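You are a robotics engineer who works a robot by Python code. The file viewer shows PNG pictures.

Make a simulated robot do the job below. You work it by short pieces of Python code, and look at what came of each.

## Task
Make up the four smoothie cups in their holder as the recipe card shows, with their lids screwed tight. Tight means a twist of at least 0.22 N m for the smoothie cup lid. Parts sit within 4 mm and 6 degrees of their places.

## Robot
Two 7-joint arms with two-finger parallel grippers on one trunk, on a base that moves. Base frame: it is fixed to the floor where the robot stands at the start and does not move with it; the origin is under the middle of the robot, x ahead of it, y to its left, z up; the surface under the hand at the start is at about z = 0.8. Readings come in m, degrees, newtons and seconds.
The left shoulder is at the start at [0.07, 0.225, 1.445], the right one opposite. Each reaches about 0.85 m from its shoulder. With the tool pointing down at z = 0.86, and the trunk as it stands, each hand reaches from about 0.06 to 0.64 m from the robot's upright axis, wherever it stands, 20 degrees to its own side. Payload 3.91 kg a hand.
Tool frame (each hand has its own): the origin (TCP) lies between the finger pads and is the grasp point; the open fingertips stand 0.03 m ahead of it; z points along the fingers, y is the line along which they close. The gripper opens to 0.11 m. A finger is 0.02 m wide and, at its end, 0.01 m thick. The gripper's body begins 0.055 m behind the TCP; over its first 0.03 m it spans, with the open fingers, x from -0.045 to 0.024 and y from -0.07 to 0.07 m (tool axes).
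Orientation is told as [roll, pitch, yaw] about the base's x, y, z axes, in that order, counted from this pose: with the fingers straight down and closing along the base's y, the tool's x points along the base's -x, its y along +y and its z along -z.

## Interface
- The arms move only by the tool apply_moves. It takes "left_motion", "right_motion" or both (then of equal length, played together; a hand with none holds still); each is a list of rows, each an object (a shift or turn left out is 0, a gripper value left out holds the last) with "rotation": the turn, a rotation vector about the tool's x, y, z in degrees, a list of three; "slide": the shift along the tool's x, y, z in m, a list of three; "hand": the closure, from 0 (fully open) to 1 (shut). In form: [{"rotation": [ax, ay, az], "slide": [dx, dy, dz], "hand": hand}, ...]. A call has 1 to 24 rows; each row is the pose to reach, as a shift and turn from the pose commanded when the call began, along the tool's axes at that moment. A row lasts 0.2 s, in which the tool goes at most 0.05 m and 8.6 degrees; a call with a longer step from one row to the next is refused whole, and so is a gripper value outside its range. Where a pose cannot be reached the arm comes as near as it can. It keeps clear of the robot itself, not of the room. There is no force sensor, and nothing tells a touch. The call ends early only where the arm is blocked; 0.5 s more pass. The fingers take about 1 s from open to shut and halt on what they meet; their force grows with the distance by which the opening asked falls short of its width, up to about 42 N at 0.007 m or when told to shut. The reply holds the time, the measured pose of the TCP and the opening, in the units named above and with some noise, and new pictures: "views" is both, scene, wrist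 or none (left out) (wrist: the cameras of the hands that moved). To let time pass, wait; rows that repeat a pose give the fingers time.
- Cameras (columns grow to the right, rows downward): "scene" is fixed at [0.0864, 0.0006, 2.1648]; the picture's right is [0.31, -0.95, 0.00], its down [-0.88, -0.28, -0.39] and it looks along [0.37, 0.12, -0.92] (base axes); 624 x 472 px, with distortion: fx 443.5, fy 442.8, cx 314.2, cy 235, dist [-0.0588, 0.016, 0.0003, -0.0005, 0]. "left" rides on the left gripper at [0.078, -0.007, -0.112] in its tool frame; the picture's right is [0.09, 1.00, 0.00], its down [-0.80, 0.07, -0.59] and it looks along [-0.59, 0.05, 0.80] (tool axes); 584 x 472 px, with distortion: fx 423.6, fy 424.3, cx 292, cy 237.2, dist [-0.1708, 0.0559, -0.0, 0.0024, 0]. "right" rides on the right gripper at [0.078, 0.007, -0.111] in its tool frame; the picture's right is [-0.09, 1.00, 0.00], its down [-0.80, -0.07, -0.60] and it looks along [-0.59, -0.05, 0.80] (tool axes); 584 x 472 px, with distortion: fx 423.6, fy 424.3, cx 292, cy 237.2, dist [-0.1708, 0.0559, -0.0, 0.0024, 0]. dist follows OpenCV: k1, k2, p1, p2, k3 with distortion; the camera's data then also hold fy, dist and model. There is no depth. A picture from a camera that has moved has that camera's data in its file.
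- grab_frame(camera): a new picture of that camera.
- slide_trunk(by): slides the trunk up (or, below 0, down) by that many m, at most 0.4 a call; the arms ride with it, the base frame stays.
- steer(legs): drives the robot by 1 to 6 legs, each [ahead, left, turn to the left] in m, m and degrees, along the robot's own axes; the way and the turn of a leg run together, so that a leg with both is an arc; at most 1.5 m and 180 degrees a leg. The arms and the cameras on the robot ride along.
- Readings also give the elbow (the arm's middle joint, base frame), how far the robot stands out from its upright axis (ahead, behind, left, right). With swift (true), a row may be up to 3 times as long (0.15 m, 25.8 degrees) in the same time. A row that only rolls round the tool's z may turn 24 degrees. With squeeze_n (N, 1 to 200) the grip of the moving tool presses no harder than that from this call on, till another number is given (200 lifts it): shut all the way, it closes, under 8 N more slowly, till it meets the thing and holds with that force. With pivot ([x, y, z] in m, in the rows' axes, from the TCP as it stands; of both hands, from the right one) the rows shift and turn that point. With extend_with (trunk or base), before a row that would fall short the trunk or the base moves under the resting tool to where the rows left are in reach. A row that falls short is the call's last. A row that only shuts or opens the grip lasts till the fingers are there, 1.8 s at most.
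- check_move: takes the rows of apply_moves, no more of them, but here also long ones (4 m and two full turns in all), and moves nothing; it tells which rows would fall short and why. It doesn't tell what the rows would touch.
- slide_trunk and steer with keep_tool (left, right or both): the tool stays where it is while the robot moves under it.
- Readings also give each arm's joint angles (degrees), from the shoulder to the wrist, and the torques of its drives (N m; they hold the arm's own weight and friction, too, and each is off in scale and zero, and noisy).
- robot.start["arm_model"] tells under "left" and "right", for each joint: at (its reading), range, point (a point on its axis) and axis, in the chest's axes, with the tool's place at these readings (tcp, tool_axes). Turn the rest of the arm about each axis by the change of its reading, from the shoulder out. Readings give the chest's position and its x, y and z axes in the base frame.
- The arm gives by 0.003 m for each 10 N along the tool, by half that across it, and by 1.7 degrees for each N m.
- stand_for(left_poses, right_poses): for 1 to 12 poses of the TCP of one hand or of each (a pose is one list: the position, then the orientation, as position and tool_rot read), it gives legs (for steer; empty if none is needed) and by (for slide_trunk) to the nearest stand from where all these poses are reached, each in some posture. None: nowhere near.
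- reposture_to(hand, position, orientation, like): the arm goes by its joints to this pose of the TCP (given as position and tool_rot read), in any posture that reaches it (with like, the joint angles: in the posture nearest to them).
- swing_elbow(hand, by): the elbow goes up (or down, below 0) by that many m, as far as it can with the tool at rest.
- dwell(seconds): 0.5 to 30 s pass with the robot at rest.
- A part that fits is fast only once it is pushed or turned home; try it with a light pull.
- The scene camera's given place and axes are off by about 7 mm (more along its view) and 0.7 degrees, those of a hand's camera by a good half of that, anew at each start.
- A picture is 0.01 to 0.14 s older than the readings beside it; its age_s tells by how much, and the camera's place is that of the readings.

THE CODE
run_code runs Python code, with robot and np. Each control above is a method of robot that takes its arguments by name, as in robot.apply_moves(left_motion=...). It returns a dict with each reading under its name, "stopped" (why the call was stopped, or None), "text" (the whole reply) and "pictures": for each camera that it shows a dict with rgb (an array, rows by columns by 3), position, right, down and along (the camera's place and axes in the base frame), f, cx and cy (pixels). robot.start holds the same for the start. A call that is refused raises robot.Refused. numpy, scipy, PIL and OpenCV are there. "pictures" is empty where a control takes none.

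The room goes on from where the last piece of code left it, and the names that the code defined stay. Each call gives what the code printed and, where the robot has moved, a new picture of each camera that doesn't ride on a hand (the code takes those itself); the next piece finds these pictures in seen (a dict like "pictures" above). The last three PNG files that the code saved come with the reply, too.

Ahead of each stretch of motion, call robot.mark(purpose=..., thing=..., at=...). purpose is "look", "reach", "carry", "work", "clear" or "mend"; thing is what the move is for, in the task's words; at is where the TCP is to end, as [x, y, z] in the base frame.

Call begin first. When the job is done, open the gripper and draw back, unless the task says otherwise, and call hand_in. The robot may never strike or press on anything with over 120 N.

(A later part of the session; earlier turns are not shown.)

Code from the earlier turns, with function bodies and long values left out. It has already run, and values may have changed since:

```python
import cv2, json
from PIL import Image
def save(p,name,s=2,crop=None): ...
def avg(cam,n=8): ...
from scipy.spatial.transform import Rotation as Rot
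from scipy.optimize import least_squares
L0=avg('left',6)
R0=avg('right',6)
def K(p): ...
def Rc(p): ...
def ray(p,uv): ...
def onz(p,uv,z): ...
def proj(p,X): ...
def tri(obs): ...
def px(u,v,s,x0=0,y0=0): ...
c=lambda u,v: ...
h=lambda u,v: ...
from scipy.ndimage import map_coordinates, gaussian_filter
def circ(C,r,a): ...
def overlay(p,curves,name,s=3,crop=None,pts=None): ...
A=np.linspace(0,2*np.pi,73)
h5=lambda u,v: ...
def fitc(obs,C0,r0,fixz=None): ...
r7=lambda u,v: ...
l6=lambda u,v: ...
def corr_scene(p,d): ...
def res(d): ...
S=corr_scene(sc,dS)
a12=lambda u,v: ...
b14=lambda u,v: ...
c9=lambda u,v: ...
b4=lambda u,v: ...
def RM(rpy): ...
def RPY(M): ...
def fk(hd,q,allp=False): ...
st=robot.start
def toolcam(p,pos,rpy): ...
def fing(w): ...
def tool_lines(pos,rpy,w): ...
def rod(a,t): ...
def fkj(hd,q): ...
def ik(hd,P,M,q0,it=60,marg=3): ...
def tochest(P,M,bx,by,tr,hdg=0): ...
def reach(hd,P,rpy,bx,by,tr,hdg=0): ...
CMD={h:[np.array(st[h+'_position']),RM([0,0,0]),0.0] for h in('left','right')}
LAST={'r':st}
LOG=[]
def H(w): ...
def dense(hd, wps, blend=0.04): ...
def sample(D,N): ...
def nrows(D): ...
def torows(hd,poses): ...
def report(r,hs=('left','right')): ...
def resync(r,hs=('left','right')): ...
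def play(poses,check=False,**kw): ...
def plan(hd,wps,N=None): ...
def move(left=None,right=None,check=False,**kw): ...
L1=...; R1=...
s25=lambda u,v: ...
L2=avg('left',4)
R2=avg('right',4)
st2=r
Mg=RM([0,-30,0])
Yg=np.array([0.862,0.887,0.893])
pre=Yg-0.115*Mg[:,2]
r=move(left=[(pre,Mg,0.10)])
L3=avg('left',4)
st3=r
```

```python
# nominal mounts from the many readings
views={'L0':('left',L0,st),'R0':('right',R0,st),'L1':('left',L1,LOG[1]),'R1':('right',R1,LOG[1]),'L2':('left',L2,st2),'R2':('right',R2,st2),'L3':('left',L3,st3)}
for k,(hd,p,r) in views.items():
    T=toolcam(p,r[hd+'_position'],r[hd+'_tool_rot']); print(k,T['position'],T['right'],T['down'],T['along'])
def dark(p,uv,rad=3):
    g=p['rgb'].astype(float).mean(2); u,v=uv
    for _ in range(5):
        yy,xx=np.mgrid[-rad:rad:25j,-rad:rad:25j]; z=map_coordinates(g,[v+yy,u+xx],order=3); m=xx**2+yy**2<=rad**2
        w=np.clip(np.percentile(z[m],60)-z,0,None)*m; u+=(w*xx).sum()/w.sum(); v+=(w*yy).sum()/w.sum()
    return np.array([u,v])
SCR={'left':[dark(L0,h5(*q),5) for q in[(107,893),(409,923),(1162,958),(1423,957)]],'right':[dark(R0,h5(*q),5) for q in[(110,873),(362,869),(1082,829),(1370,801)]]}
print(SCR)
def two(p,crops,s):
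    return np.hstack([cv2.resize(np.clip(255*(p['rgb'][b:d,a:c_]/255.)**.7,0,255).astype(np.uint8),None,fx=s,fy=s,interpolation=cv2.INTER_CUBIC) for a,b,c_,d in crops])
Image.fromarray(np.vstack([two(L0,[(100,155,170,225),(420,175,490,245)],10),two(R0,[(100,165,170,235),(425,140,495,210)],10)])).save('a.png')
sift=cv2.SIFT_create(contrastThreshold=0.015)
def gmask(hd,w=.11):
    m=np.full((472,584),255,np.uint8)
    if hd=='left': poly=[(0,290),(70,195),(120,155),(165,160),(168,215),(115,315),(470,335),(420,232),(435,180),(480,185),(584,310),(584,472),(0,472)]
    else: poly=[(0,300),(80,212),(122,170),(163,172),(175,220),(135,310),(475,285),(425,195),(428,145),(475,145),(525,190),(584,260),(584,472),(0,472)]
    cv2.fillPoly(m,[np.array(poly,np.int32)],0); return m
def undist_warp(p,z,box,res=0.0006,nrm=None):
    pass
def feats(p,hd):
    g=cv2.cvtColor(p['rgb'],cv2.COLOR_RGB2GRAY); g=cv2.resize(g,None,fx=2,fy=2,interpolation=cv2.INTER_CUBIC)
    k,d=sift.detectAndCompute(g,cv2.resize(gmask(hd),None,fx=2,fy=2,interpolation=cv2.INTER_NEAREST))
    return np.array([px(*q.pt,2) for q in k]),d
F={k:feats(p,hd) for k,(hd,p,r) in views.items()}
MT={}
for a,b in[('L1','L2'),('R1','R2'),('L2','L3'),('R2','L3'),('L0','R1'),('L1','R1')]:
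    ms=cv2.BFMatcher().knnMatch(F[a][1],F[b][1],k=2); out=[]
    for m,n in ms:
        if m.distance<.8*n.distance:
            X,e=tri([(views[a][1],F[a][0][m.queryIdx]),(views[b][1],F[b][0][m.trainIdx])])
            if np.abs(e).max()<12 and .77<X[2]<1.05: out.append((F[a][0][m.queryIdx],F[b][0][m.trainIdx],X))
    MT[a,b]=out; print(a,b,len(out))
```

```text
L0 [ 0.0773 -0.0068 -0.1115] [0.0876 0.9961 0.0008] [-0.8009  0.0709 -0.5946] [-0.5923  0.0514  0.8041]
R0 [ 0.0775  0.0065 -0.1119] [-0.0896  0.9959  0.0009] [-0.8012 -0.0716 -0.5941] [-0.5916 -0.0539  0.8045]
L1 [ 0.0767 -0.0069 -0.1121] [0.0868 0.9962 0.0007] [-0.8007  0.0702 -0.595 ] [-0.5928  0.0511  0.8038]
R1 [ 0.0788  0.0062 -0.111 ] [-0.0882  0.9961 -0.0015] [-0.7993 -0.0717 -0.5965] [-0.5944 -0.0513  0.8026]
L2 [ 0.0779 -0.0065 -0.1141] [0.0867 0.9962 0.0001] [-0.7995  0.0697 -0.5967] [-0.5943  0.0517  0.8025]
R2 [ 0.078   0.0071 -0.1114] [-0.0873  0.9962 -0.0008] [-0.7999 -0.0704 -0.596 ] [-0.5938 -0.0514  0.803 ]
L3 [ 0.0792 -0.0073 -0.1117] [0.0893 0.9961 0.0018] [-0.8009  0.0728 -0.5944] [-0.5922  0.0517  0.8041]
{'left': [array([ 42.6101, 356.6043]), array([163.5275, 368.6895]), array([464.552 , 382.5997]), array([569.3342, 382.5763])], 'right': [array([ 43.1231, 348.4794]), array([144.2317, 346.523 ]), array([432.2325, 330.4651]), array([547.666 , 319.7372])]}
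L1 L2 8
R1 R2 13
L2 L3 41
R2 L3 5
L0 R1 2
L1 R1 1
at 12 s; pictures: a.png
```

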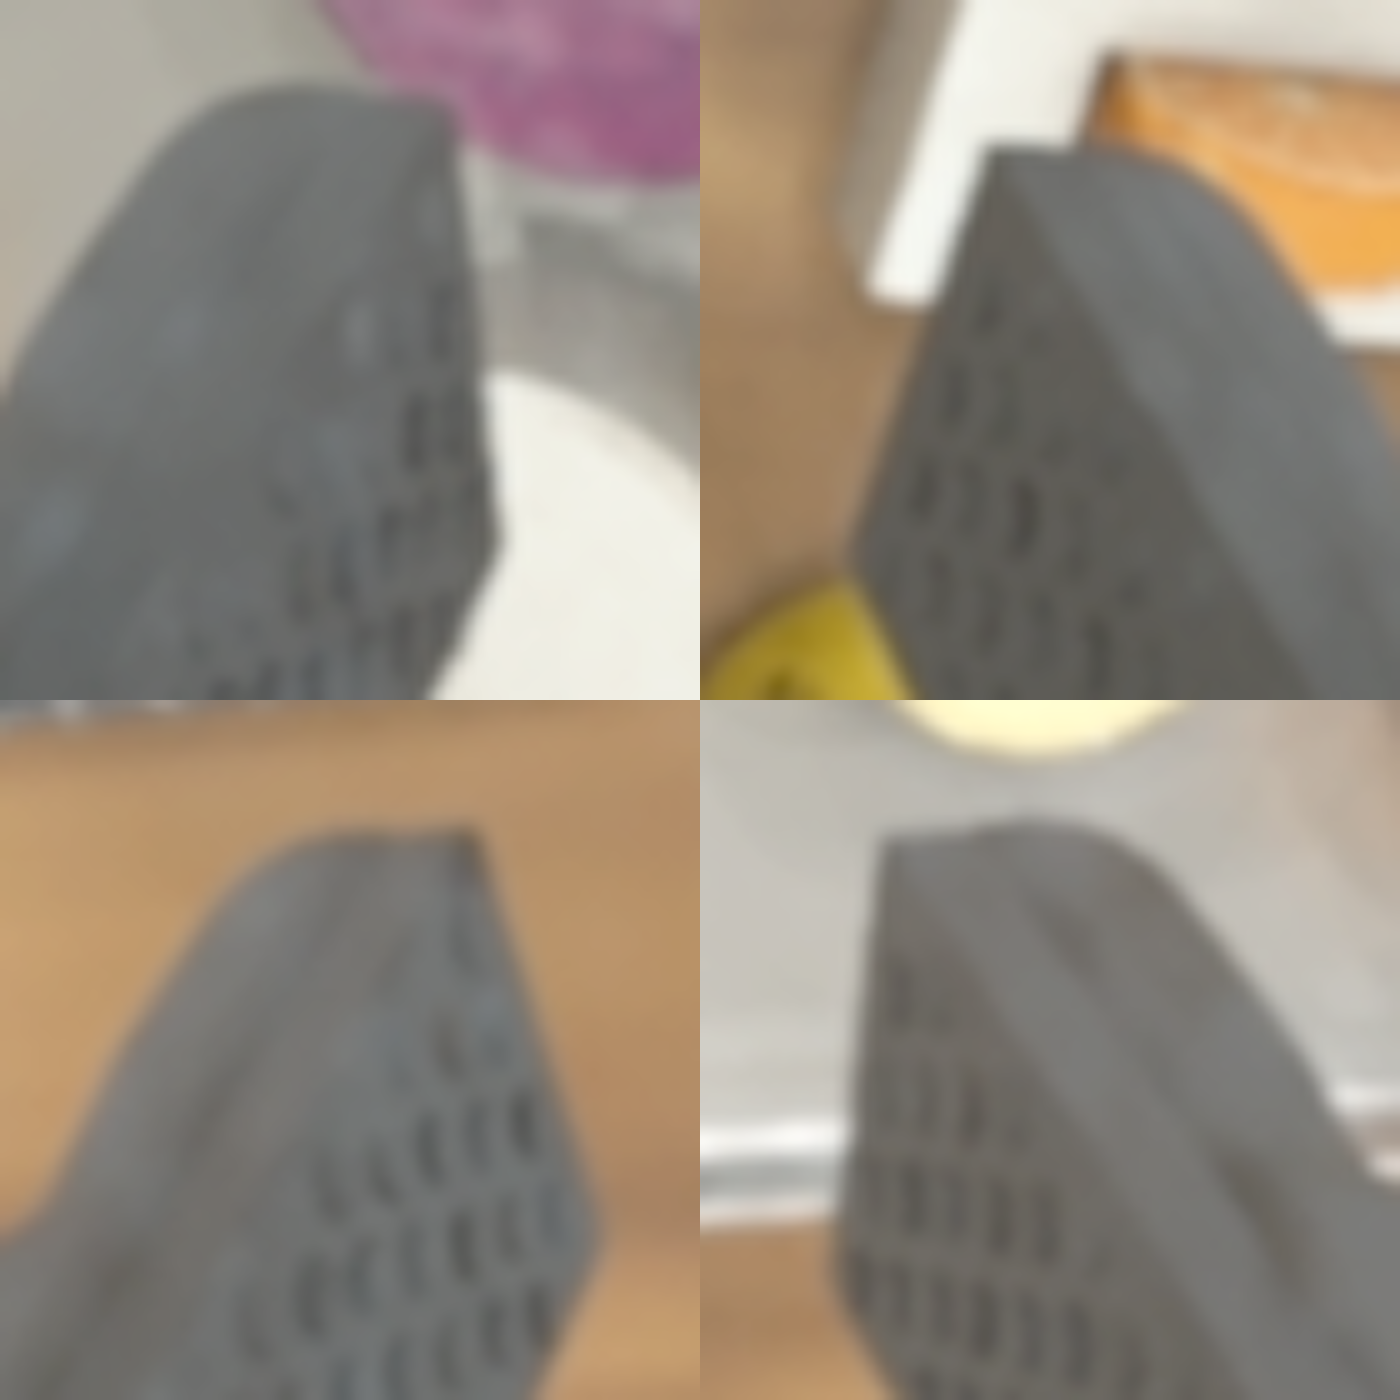

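```python
Rn=robot.grab_frame(camera='right')['pictures']['right']; print(R2['position'],Rn['position'],R2['along'],Rn['along'],st2['right_position'],st3['right_position'])
def ortho(M): u,s,v=np.linalg.svd(M); return u@v
NOM={'left':(np.array([.078,-.0068,-.1116]),ortho(np.array([[.0876,.9962,.0005],[-.8003,.0706,-.5953],[-.5931,.0516,.8035]]).T)),
     'right':(np.array([.078,.0068,-.1116]),ortho(np.array([[-.0876,.9962,-.0005],[-.8003,-.0706,-.5953],[-.5931,-.0516,.8035]]).T))}
def tool_of(p,hd):
    t,Rm=NOM[hd]; M=ortho(Rc(p))@Rm.T; return np.array(p['position'])-M@t,M
def camat(p,hd,d,P,M):
    t,Rm=NOM[hd]; q=dict(p); q['position']=P+M@(t+d[:3]); q['right'],q['down'],q['along']=(M@Rot.from_rotvec(d[3:]).as_matrix()@Rm).T; return q
def cal(p,hd,d=None):
    return camat(p,hd,DM[hd] if d is None else d,*tool_of(p,hd))
def intool(p,hd,d=None): return camat(p,hd,DM[hd] if d is None else d,np.zeros(3),np.eye(3))
TIP={'left':[px(455,103,10,100,155),px(503,545,10,100,155),px(288,143,10,420,175),px(145,555,10,420,175)],
     'right':[px(478,128,10,100,165),px(605,545,10,100,165),px(183,137,10,425,140),px(132,560,10,425,140)]}
def gripres(hd,d,g):
    T=intool(L0,hd,d); xt,zt,yo,sx,sz,s1,s2=g
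    tips=np.array([[xt,-.055-yo,zt],[-xt,-.055-yo,zt],[xt,.055+yo,zt],[-xt,.055+yo,zt]])
    scr=np.array([[sx,-s1,sz],[sx,-s2,sz],[sx,s2,sz],[sx,s1,sz]])
    return np.r_[(proj(T,tips)-TIP[hd]).ravel()/0.7,(proj(T,scr)-SCR[hd]).ravel()/0.4]
g0=np.array([.009,.03,0,.024,-.063,.05,.028]); gs=np.array([.001,.001,.0003,.003,.01,.02,.02])
def epi(pa,ua,pb,ub):
    o1,d1=ray(pa,ua);o2,d2=ray(pb,ub); n=np.cross(d1,d2); n/=np.linalg.norm(n); return (o2-o1)@n
def rays(p,uv):
    x=cv2.undistortPointsIter(np.array(uv,float).reshape(-1,1,2),K(p),np.array(p['dist'],float),None,None,(3,50,1e-9))[:,0]
    d=np.c_[x,np.ones(len(x))]@Rc(p).T; return np.array(p['position'],float),d/np.linalg.norm(d,axis=1)[:,None]
def epis(pa,ua,pb,ub):
    o1,d1=rays(pa,ua);o2,d2=rays(pb,ub); n=np.cross(d1,d2); n/=np.linalg.norm(n,axis=1)[:,None]; return n@(o2-o1)
vk=list(views)
def res(x):
    d={'left':x[:6],'right':x[6:12]}; g=x[12:19]; e=x[19:].reshape(-1,6); V={}
    for k,ee in zip(vk,e):
        hd,p,_=views[k]; P,M=tool_of(p,hd); V[k]=camat(p,hd,d[hd],P+ee[:3],Rot.from_rotvec(ee[3:]).as_matrix()@M)
    out=[gripres('left',d['left'],g),gripres('right',d['right'],g),(g-g0)/gs,x[:12]/np.tile([.003]*3+[np.radians(.35)]*3,2),(e/([.0005]*3+[np.radians(.08)]*3)).ravel()]
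    for (a,b),m in MT.items():
        if len(m)>4: out.append(epis(V[a],[q[0] for q in m],V[b],[q[1] for q in m])/0.0005)
    return np.concatenate(out)
s=least_squares(res,np.r_[np.zeros(12),g0,np.zeros(6*len(vk))],x_scale=1e-3,loss='soft_l1')
DM={'left':s.x[:6],'right':s.x[6:12]}; GG=s.x[12:19]
sd=np.sqrt(np.diag(np.linalg.inv(s.jac.T@s.jac)))
for hd in DM: print(hd,DM[hd][:3]*1000,np.degrees(DM[hd][3:]))
print(GG,sd[:12]*1000); print(np.round(s.fun,1))
```

```text
[0.6761 0.648  1.1363] [0.6737 0.6469 1.1362] [ 0.5895 -0.0566 -0.8058] [ 0.589  -0.056  -0.8062] [0.7535, 0.6402, 1.0245] [0.7523, 0.6407, 1.0245]
left [ 4.1516 -2.7325 -0.0718] [-0.1897 -0.3552 -0.1443]
right [ 2.54   -0.5406 -6.4754] [ 0.0251 -0.2977  0.122 ]
[ 0.0094  0.0223  0.0007  0.0247 -0.072   0.0453  0.0248] [1.7474 0.427  2.796  1.5122 5.3991 1.9896 1.7173 0.3059 2.8131 1.3404 5.1028 1.6804]
[-0.1  0.6  0.4  0.1 -0.3  0.3  0.1 -0.2  0.  -0.2 -0.1 -0.1 -0.1  0.1  0.1  0.1 -0.1 -0.5  0.1 -2.1 -0.  -0.4 -0.2  1.3 -0.   0.3  0.1  0.2  0.
 -0.1 -0.1 -0.3  0.4 -7.7  2.5  0.2 -0.9 -0.2 -0.2  1.4 -0.9 -0.  -0.5 -1.  -0.4  0.8 -0.2 -2.2  0.1 -0.9  0.3  0.   0.   0.   0.   0.   0.  -0.
 -0.   0.   0.  -0.   0.  -0.2  3.3  0.1  0.4  0.   0.6  0.1 -0.2  0.  -0.  -0.1 -0.3  0.9 -5.4  0.2 -0.8 36.1  0.4  0.5  0.6  1.   0.3 -0.3  0.2
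 -7.9 -0.3 -8.4  0.4 -8.6 -0.7  4.9 -0.5 -0.5 -4.1  8.3  2.   3.9 -5.6  0.8 -6.2 -1.   0.8  1.6 -1.   0.5 -0.2 -0.8  0.2 -0.7  0.6  0.3  0.2  0.6
 -0.8  0.4 -0.7 -0.5  0.  -2.1 -0.3  0.3 -2.6 -1.1 -1.3  1.4  0.3  1.   2.3  0.7 -0.1  0.7 -0.1  0.7  0.2  0.2 -0.6  1.8  1.4  0.3 -0.2 -0.  -0.
 -0.6 -0.6  0.8  0.3  0.7  1.   0.8 -2.  -2.5 -5.3 -1.2 -1.2  0.7  1.7 -1.5]
at 12 s; pictures: none, as the robot has not moved
```

```python
def res(x):
    d={'left':x[:6],'right':x[6:12]}; g=x[12:19]; e=x[19:].reshape(-1,6); V={}
    for k,ee in zip(vk,e):
        hd,p,_=views[k]; P,M=tool_of(p,hd); V[k]=camat(p,hd,d[hd],P+ee[:3],Rot.from_rotvec(ee[3:]).as_matrix()@M)
    out=[gripres('left',d['left'],g),gripres('right',d['right'],g),(g-g0)/gs,x[:12]/np.tile([.003]*3+[np.radians(.35)]*3,2),(e/([.0007]*3+[np.radians(.1)]*3)).ravel()]
    for (a,b),m in MT.items():
        if len(m)>4:
            z=epis(V[a],[q[0] for q in m],V[b],[q[1] for q in m])/0.0006; out.append(np.sign(z)*np.sqrt(np.log1p(z*z)))
    return np.concatenate(out)
for zs in (.0005,.005):
    gs[1]=zs
    s=least_squares(res,np.r_[np.zeros(12),g0,np.zeros(6*len(vk))],x_scale=1e-3)
    DM={'left':s.x[:6],'right':s.x[6:12]}; GG=s.x[12:19]
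    for hd in DM: print(hd,DM[hd][:3]*1000,np.degrees(DM[hd][3:]))
    print(GG,s.cost,np.round(s.fun[:39],1))
    C3=cal(L3,'left')
    rim=[h5(*q) for q in[(554,270),(575,325),(640,378),(760,405),(870,383),(935,330),(953,275)]]
    rin=[h5(*q) for q in[(620,188),(690,160),(755,154),(830,164),(895,198)]]
    for z in(.895,.9,.905): print(fitc([(C3,rim+[h5(700,149),h5(755,144),h5(830,154)])],(.86,.887,z),.042,z))
```

```text
left [ 2.1451 -2.4912  8.069 ] [-0.1667  0.1373 -0.0984]
right [ 0.4748 -0.6285  1.7755] [0.0217 0.2199 0.1414]
[ 0.0093  0.0298  0.0002  0.024  -0.0641  0.0445  0.0244] 52.96496184722583 [-0.1  0.5  0.3  0.2 -0.4  0.   0.2 -0.2  0.1 -0.1 -0.2 -0.1 -0.2  0.   0.2  0.   0.1 -0.3  0.1 -1.7  0.1 -0.4  0.2  1.5 -0.   0.5  0.   0.3 -0.
 -0.2 -0.2 -0.4  0.3 -0.5  0.6 -0.  -0.1 -0.3 -0.2]
(array([0.8575, 0.8877, 0.895 , 0.0422]), np.float64(0.25))
(array([0.8515, 0.8873, 0.9   , 0.0408]), np.float64(0.24))
(array([0.8455, 0.8868, 0.905 , 0.0394]), np.float64(0.23))
left [ 1.7408 -2.4083  5.7065] [-0.1581  0.1851 -0.0808]
right [ 0.0898 -0.6743 -0.5309] [0.0168 0.249  0.137 ]
[ 0.0093  0.0269 -0.      0.0239 -0.0666  0.0442  0.0243] 51.47953628176058 [-0.2  0.6  0.2  0.3 -0.3  0.   0.3 -0.2  0.2 -0.1 -0.2 -0.1 -0.2  0.   0.3 -0.   0.  -0.3  0.  -1.7  0.2 -0.4  0.2  1.5 -0.   0.5  0.1  0.3 -0.
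 -0.2 -0.2 -0.4  0.3 -0.6 -0.  -0.  -0.4 -0.3 -0.2]
(array([0.8591, 0.8879, 0.895 , 0.0428]), np.float64(0.26))
(array([0.8531, 0.8875, 0.9   , 0.0414]), np.float64(0.25))
(array([0.8471, 0.887 , 0.905 , 0.0399]), np.float64(0.24))
at 12 s; pictures: none, as the robot has not moved
```

```python
gs[1]=.0012
s=least_squares(res,np.r_[np.zeros(12),g0,np.zeros(6*len(vk))],x_scale=1e-3)
DM={'left':s.x[:6],'right':s.x[6:12]}; GG=s.x[12:19]; print(DM,GG)
def sq(C,a,yaw,z):
    t=np.radians(yaw+np.array([45,135,225,315,45])); return np.c_[C[0]+a/2**.5*np.cos(t),C[1]+a/2**.5*np.sin(t),np.full(5,z)]
def gam(p,g=.6):
    q=dict(p); q['rgb']=(255*(p['rgb']/255.)**g).astype(np.uint8); return q
Y=(.8565,.8877)
cur=[sq(Y,.046,0,.80),circ((*Y,.812),.035,A),circ((*Y,.897),.042,A)]
a=overlay(gam(cal(L1,'left')),[],None,10,(140,300,215,345)); b=overlay(gam(cal(L1,'left')),cur,None,10,(140,300,215,345))
c_=overlay(gam(cal(L2,'left')),[],None,10,(110,215,185,290)); d=overlay(gam(cal(L2,'left')),cur,None,10,(110,215,185,290))
Image.fromarray(np.vstack([np.hstack([a,b]),np.hstack([c_,d])])).save('a.png')
a=overlay(gam(cal(R2,'right')),[],None,10,(524,115,584,215)); b=overlay(gam(cal(R2,'right')),cur,None,10,(524,115,584,215))
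Image.fromarray(np.hstack([a,b])).save('b.png')
C3=cal(L3,'left')
for uv in [(423,0),(405,270),(383,820),(1130,0),(1098,330),(1050,850)]:
    o,d=ray(C3,h5(*uv)); n=np.array([-.82,0,.57]); X=o+d*((np.array([.794,0,.8])-o)@n)/(d@n); print(X)
```

```text
{'left': array([ 0.002 , -0.0025,  0.0074, -0.0029,  0.0026, -0.0016]), 'right': array([ 0.0004, -0.0006,  0.0011,  0.0004,  0.004 ,  0.0024])} [ 0.0093  0.0289  0.0001  0.024  -0.0648  0.0444  0.0244]
[0.8262 0.8121 0.8463]
[0.8592 0.8119 0.8938]
[0.9318 0.8094 0.9982]
[0.8176 0.9655 0.8339]
[0.8595 0.9658 0.8942]
[0.9306 0.9719 0.9965]
at 12 s; pictures: a.png, b.png
```

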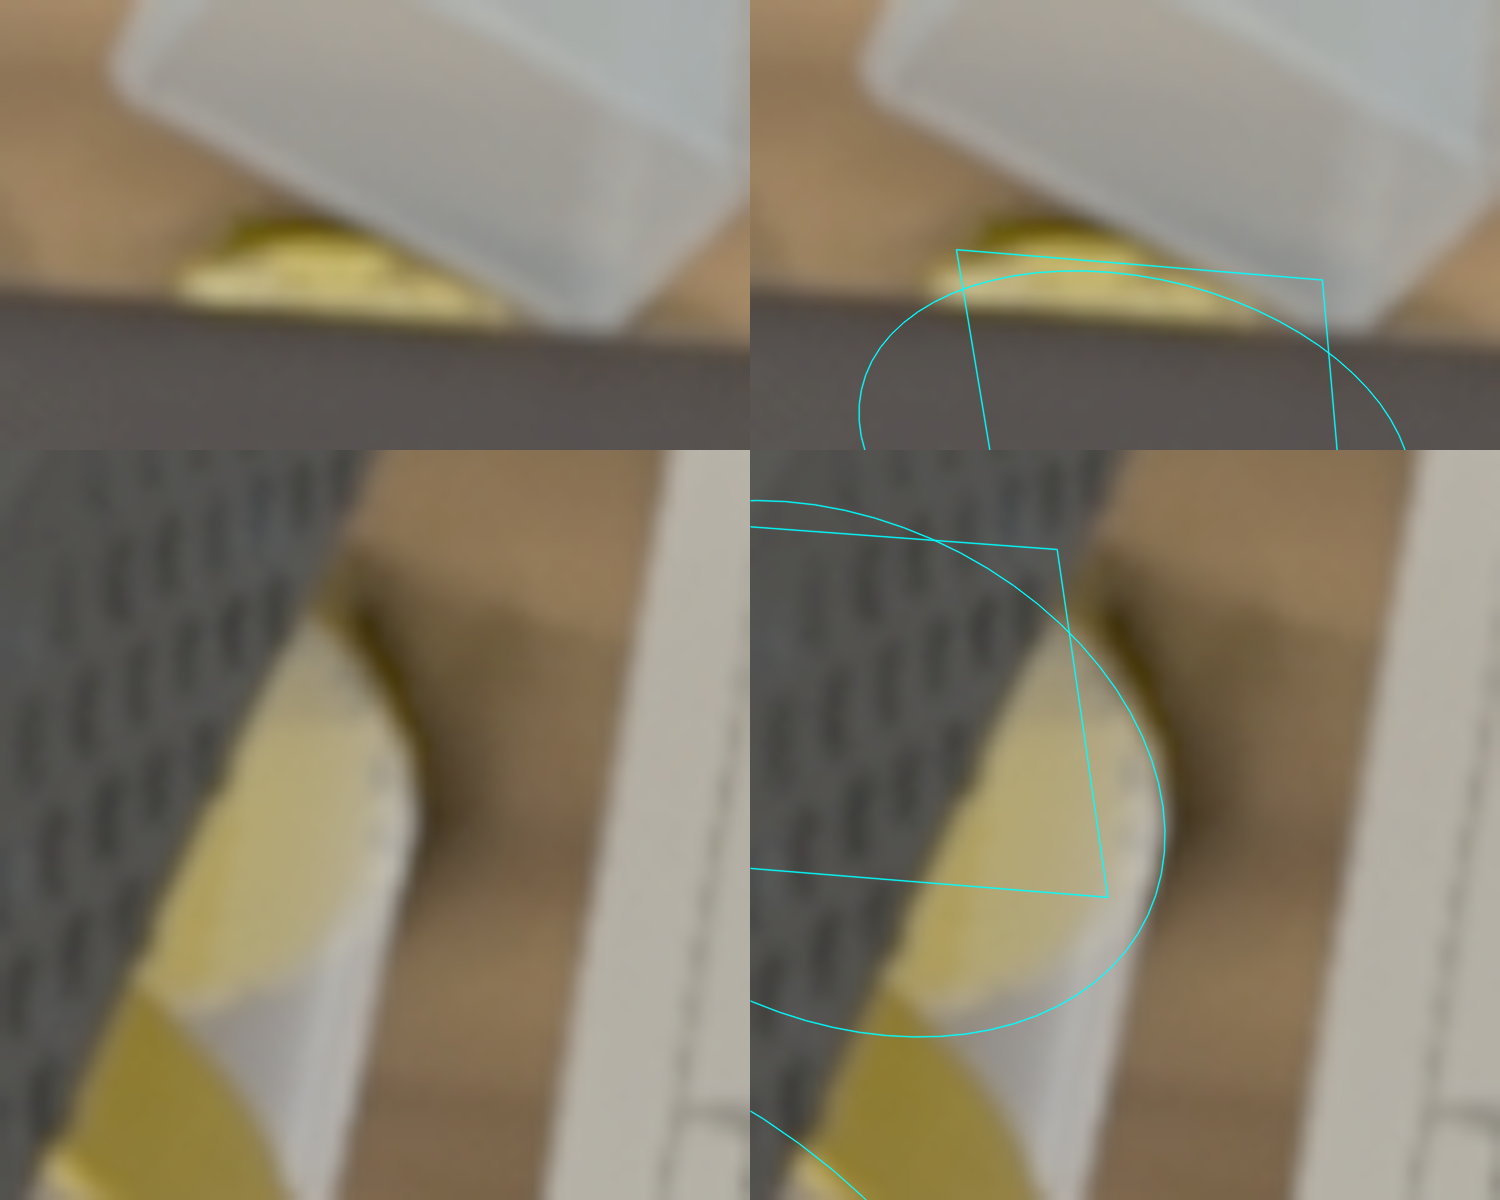

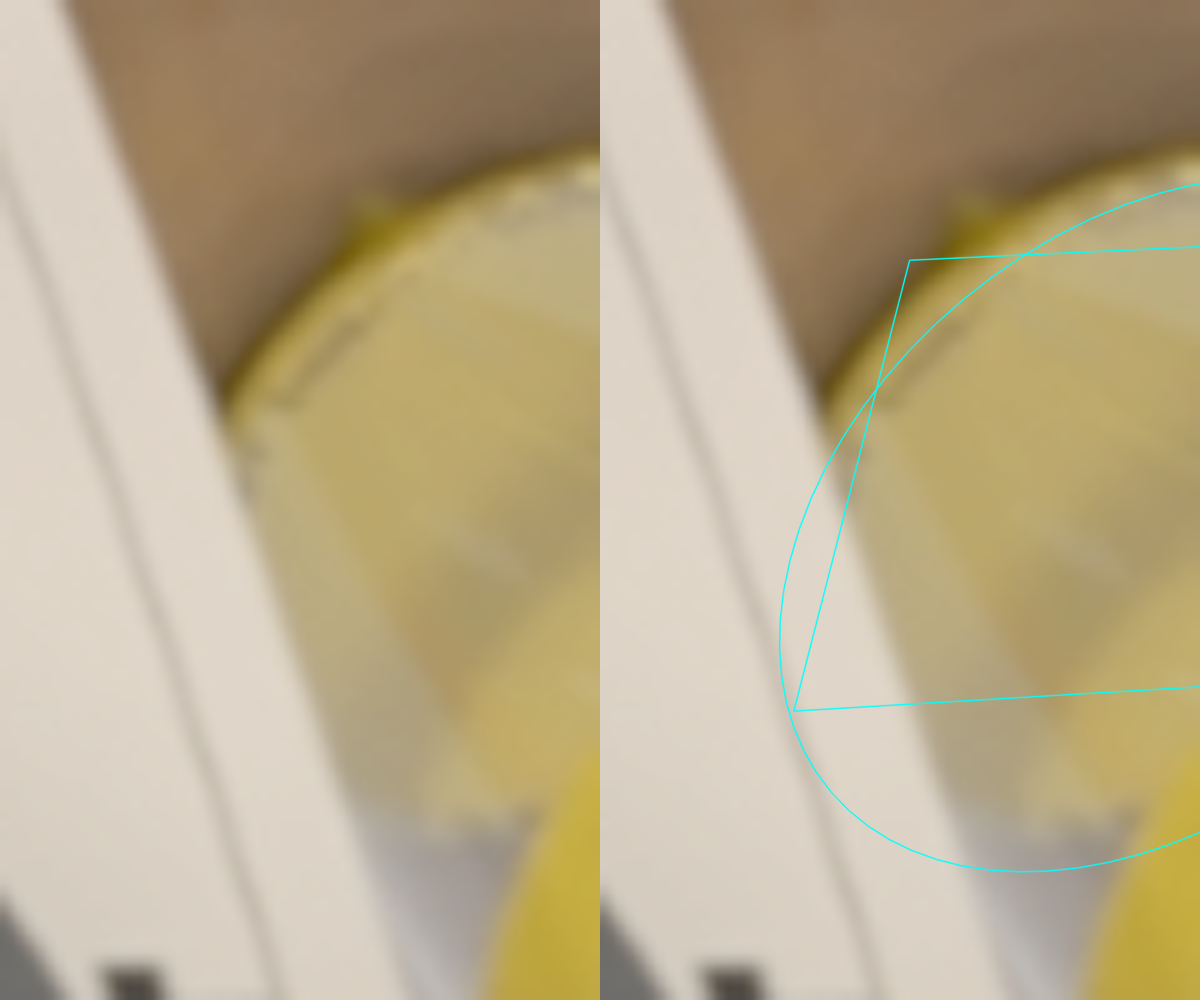

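```python
def trim(hd,p=None,k=.8):
    r=LAST['r']; Ps=[np.array(r[hd+'_position'])]; Ms=[RM(r[hd+'_tool_rot'])]
    if p is not None: P,M=tool_of(p,hd); Ps.append(P); Ms.append(M)
    P=np.mean(Ps,0); M=ortho(np.mean(Ms,0))
    CMD[hd][0]=CMD[hd][0]+k*(P-CMD[hd][0]); CMD[hd][1]=Rot.from_rotvec(k*Rot.from_matrix(M@CMD[hd][1].T).as_rotvec()).as_matrix()@CMD[hd][1]
def hold(hd,w=None,n=1):
    g=CMD[hd][2] if w is None else H(w); return [(CMD[hd][0],CMD[hd][1],g)]*n
def then(poses,w=None,n=1):
    p,m,g=poses[-1]; return poses+[(p,m,g if w is None else H(w))]*n
trim('left',L3,1.0)
Yg=np.array([0.8555,0.888,0.889])
r=play({'left':plan('left',[(Yg,Mg,0.10,.45)])})
L4=avg('left',3); save(L4,'l.png',2)
C4=cal(L4,'left'); overlay(C4,[circ((*Y,.897),.042,A)],'a.png',2);
```

```text
t 14.0 stopped None
  left [0.8574, 0.8902, 0.8903] [-0.2, -30.0, -0.2] w 0.0998 err [1.9 2.2 1.3] q [55.4, 13.6, -94.8, 47.7, -27.4, -28.6, 108.9] tq [17.24, -0.64, 5.1, 2.51, 0.84, -0.15, -0.08]
  ! left joints allow a turn about the tool's z of: [330.0, -170.0]
at 14 s; pictures: scene, l.png, a.png
```

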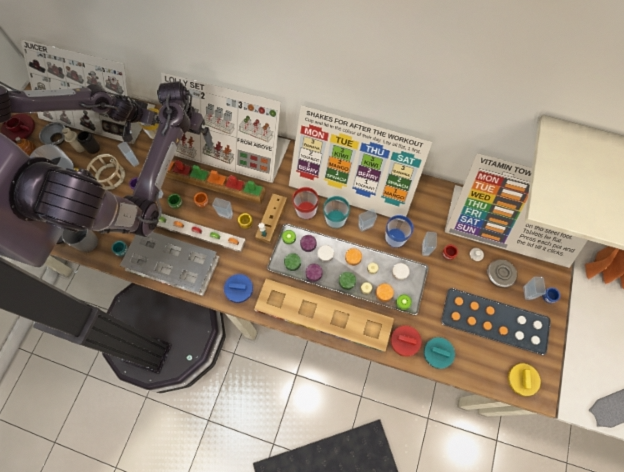

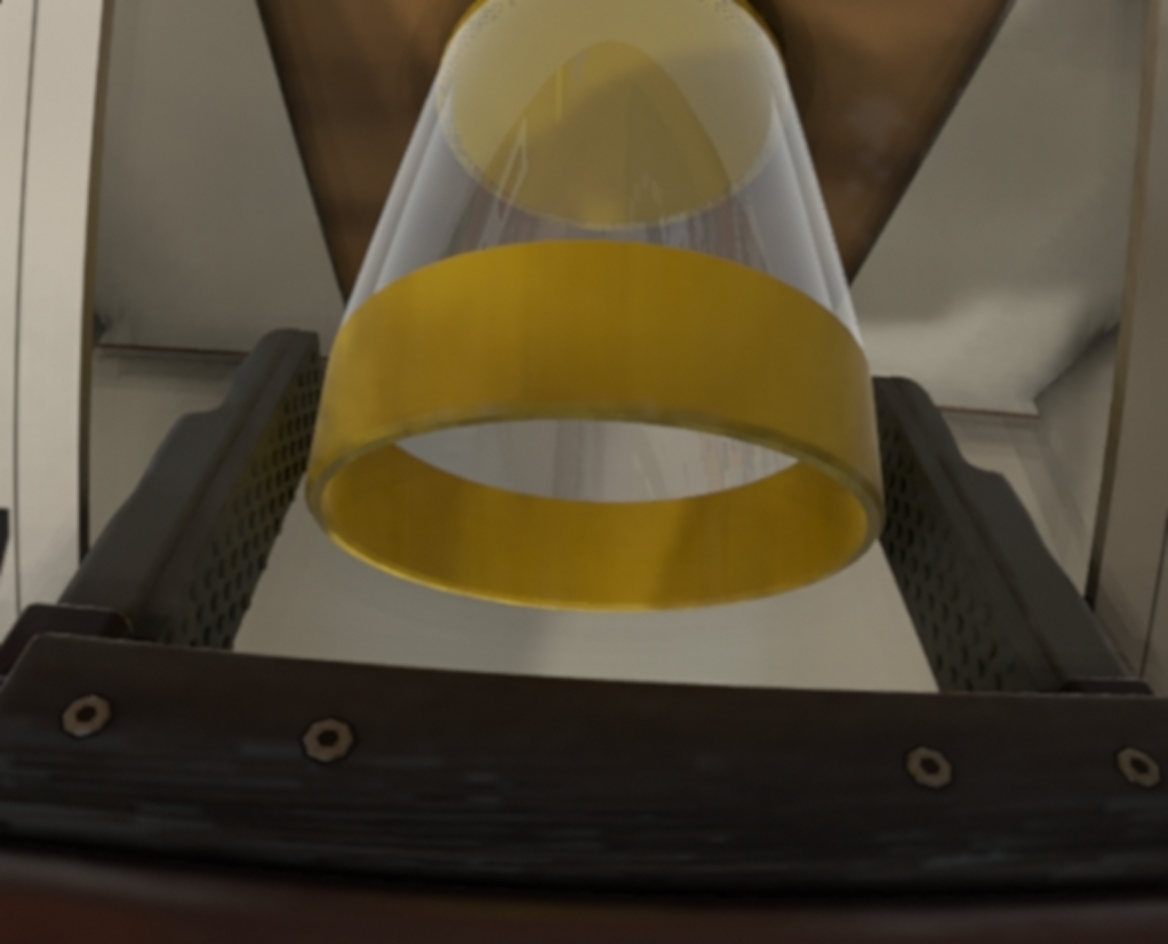

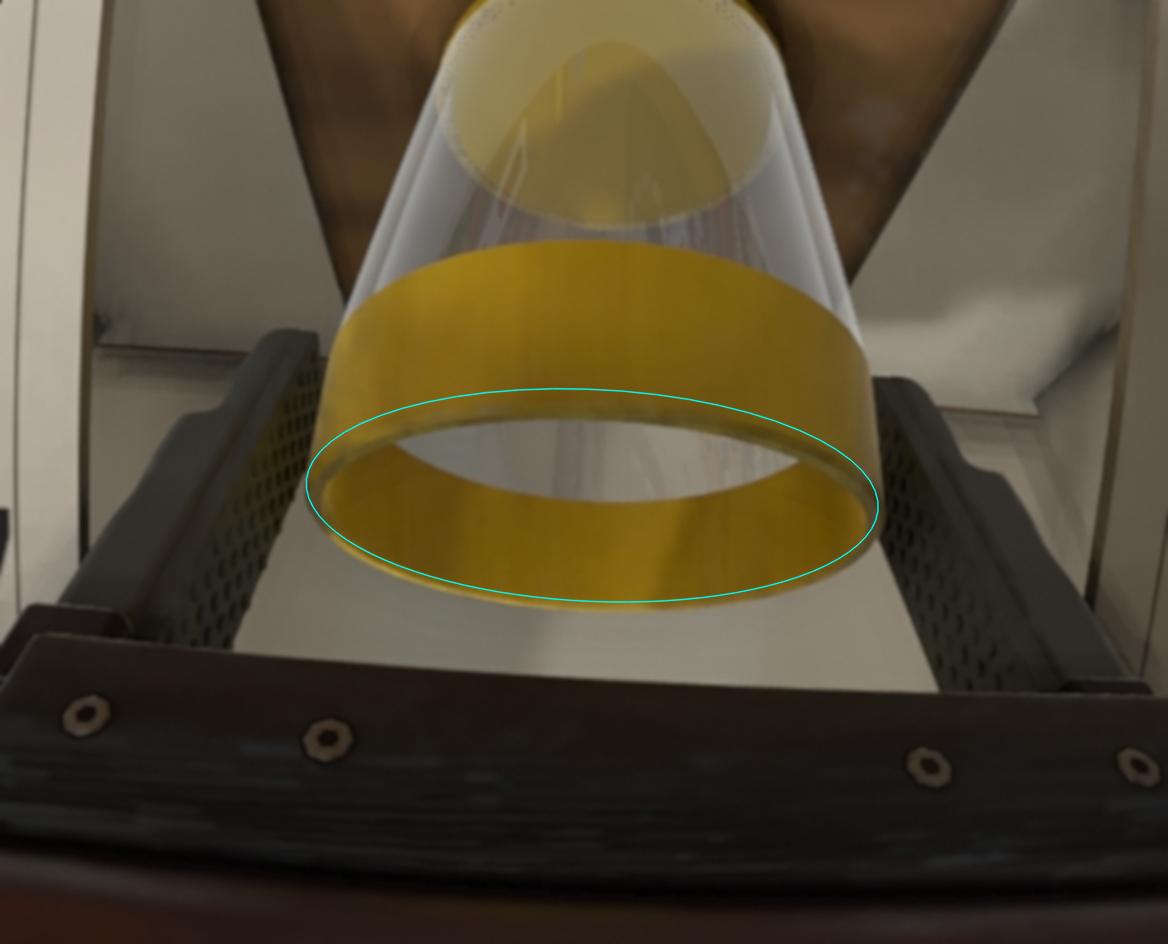

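```python
print(tool_of(L4,'left')[0])
r=play({'left':hold('left',0.0)},squeeze_n=22)
L5=avg('left',3); print(tool_of(L5,'left')[0])
if 0.075<r['left_grip_width']<0.09:
    robot.mark(purpose='carry',thing='yellow smoothie cup',at=[0.389,0.135,0.895])
    r=move(left=[((0.853,0.888,0.93),None,None,.5),((0.835,0.888,1.03),None,None),((0.66,0.93,1.05),None,None)])
L6=avg('left',3); R6=avg('right',3); save(L5,'a.png',2); save(L6,'l.png',2)
for bx,by in [(.12,.04),(.15,.04),(.15,.08),(.18,.06)]:
    print(bx,by,'R',[round(reach('right',P,(0,0,0),bx,by,0)[1]*1000) for P in[(.389,.24,.94),(.389,.24,1.0),(.389,.135,.94),(.375,-.543,.84),(.595,.047,.85),(.57,-.11,.85),(.71,-.067,.89)]],
      'L',[round(reach('left',P,(0,0,0),bx,by,0)[1]*1000) for P in[(.389,.027,.94),(.389,-.08,.94),(.384,.369,.84),(.6,.27,.85),(.715,.142,.89)]])
```

```text
[0.858  0.8887 0.8909]
t 15.5 stopped None
  left [0.8597, 0.8889, 0.8904] [0.0, -30.2, -0.2] w 0.0834 err [4.2 0.9 1.4] q [55.3, 13.5, -94.8, 47.5, -27.2, -28.7, 108.8] tq [17.04, -1.29, 5.44, 2.34, 0.86, -0.16, -0.04]
  ! left joints allow a turn about the tool's z of: [330.0, -170.0]
[0.8591 0.8901 0.8893]
t 18.4 stopped None
  left [0.6607, 0.9305, 1.0506] [0.0, -30.2, -0.2] w 0.0834 err [0.7 0.5 0.6] q [56.0, 49.2, -86.1, 118.8, -58.7, -56.0, 140.6] tq [10.97, 1.33, 6.8, 4.45, 0.52, -0.51, -0.01]
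  ! left joints allow a turn about the tool's z of: [350.0, -210.0]
0.12 0.04 R [0, 0, 0, 0, 0, 0, 7] L [0, 0, 0, 0, 16]
0.15 0.04 R [0, 0, 0, 0, 0, 0, 0] L [0, 0, 0, 0, 0]
0.15 0.08 R [0, 0, 0, 0, 0, 0, 0] L [0, 0, 0, 0, 0]
0.18 0.06 R [0, 0, 0, 0, 0, 0, 0] L [0, 0, 0, 0, 0]
at 18 s; pictures: scene, a.png, l.png
```

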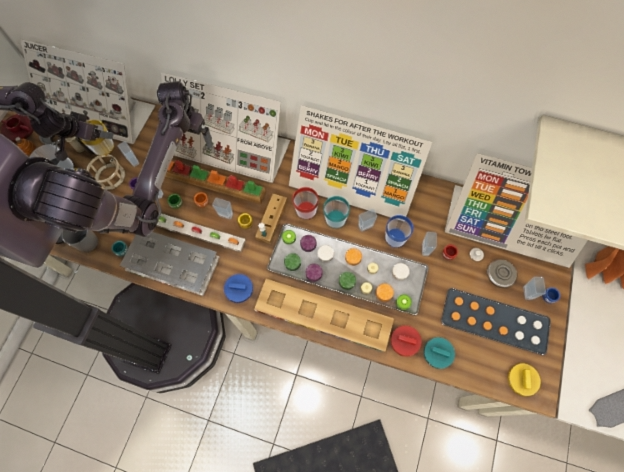

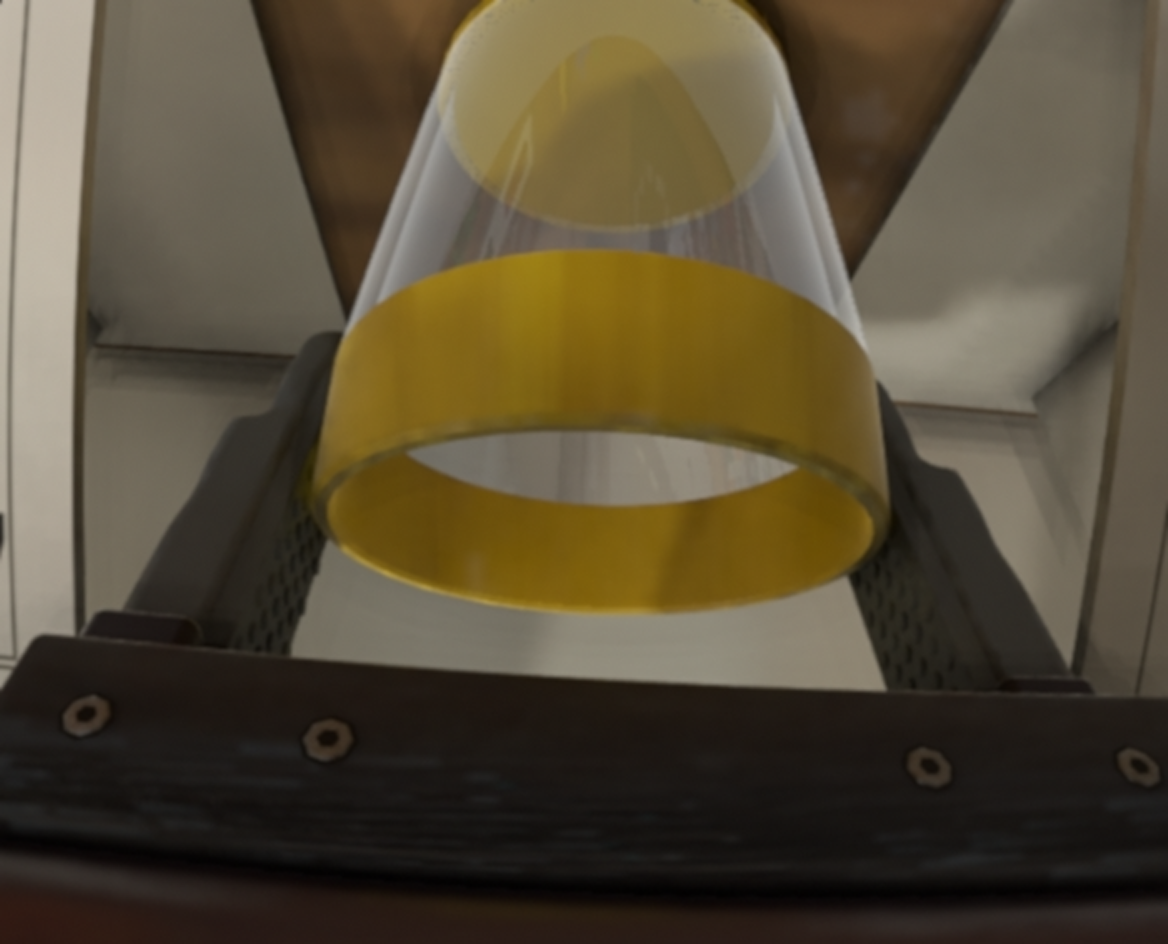

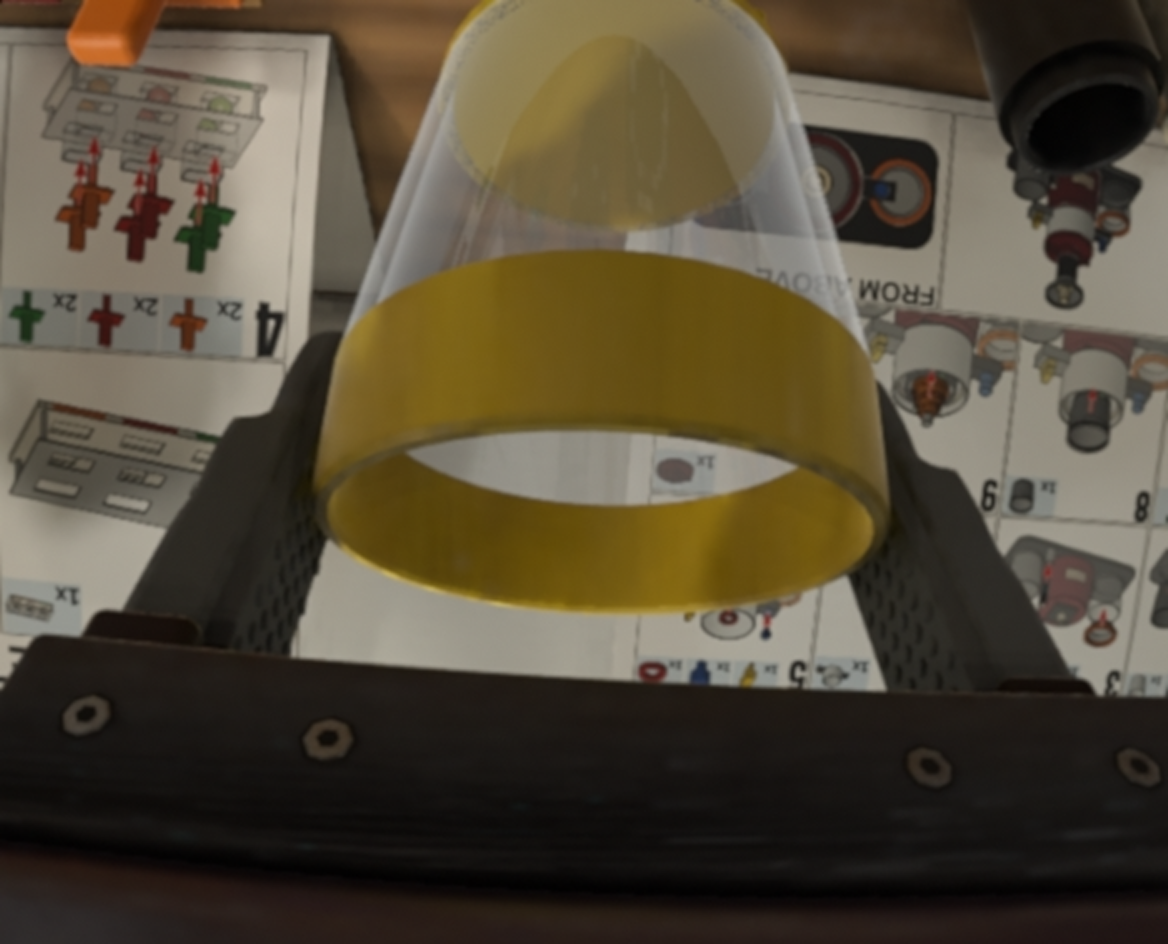

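```python
r=robot.steer(legs=[[-0.20,-0.07,0],[0,-0.50,0],[0.13,-0.155,0]]); report(r); print(r['robot x, y, heading'],r['chest position'],r['chest axes'])
L7=avg('left',4); R7=avg('right',4); st7=r
trim('left',L7,1); trim('right',R7,1)
save(L7,'l.png',2); save(R7,'r.png',2)
Image.fromarray(np.vstack([two(p,[(205,0,265,40),(350,0,410,40)],10) for p in(L4,L6,L7)])).save('a.png')
```

```text
t 24.6 stopped None
  left [0.5975, 0.2064, 1.05] [-0.3, -30.5, -0.1] w 0.0834 err [ -62.5 -723.6    0. ] q [55.3, 47.0, -85.6, 120.4, -63.1, -59.2, 145.3] tq [10.32, 1.92, 6.16, 5.26, 0.52, -0.63, -0.08]
  right [0.6905, -0.0832, 1.0253] [-0.5, 0.2, -0.1] w 0.11 err [ -63.  -723.4    0.8] q [13.1, -5.4, -0.3, 89.7, -23.5, -103.2, 24.9] tq [12.27, -1.37, 0.48, 7.42, 0.04, -0.58, -0.08]
[0.1632, 0.0609, 0.4] [0.1879, 0.0806, 1.4463] [[0.9999, 0.0045, -0.0165], [-0.0047, 0.9999, -0.0101], [0.0165, 0.0102, 0.9998]]
at 25 s; pictures: scene, l.png, r.png, a.png
```

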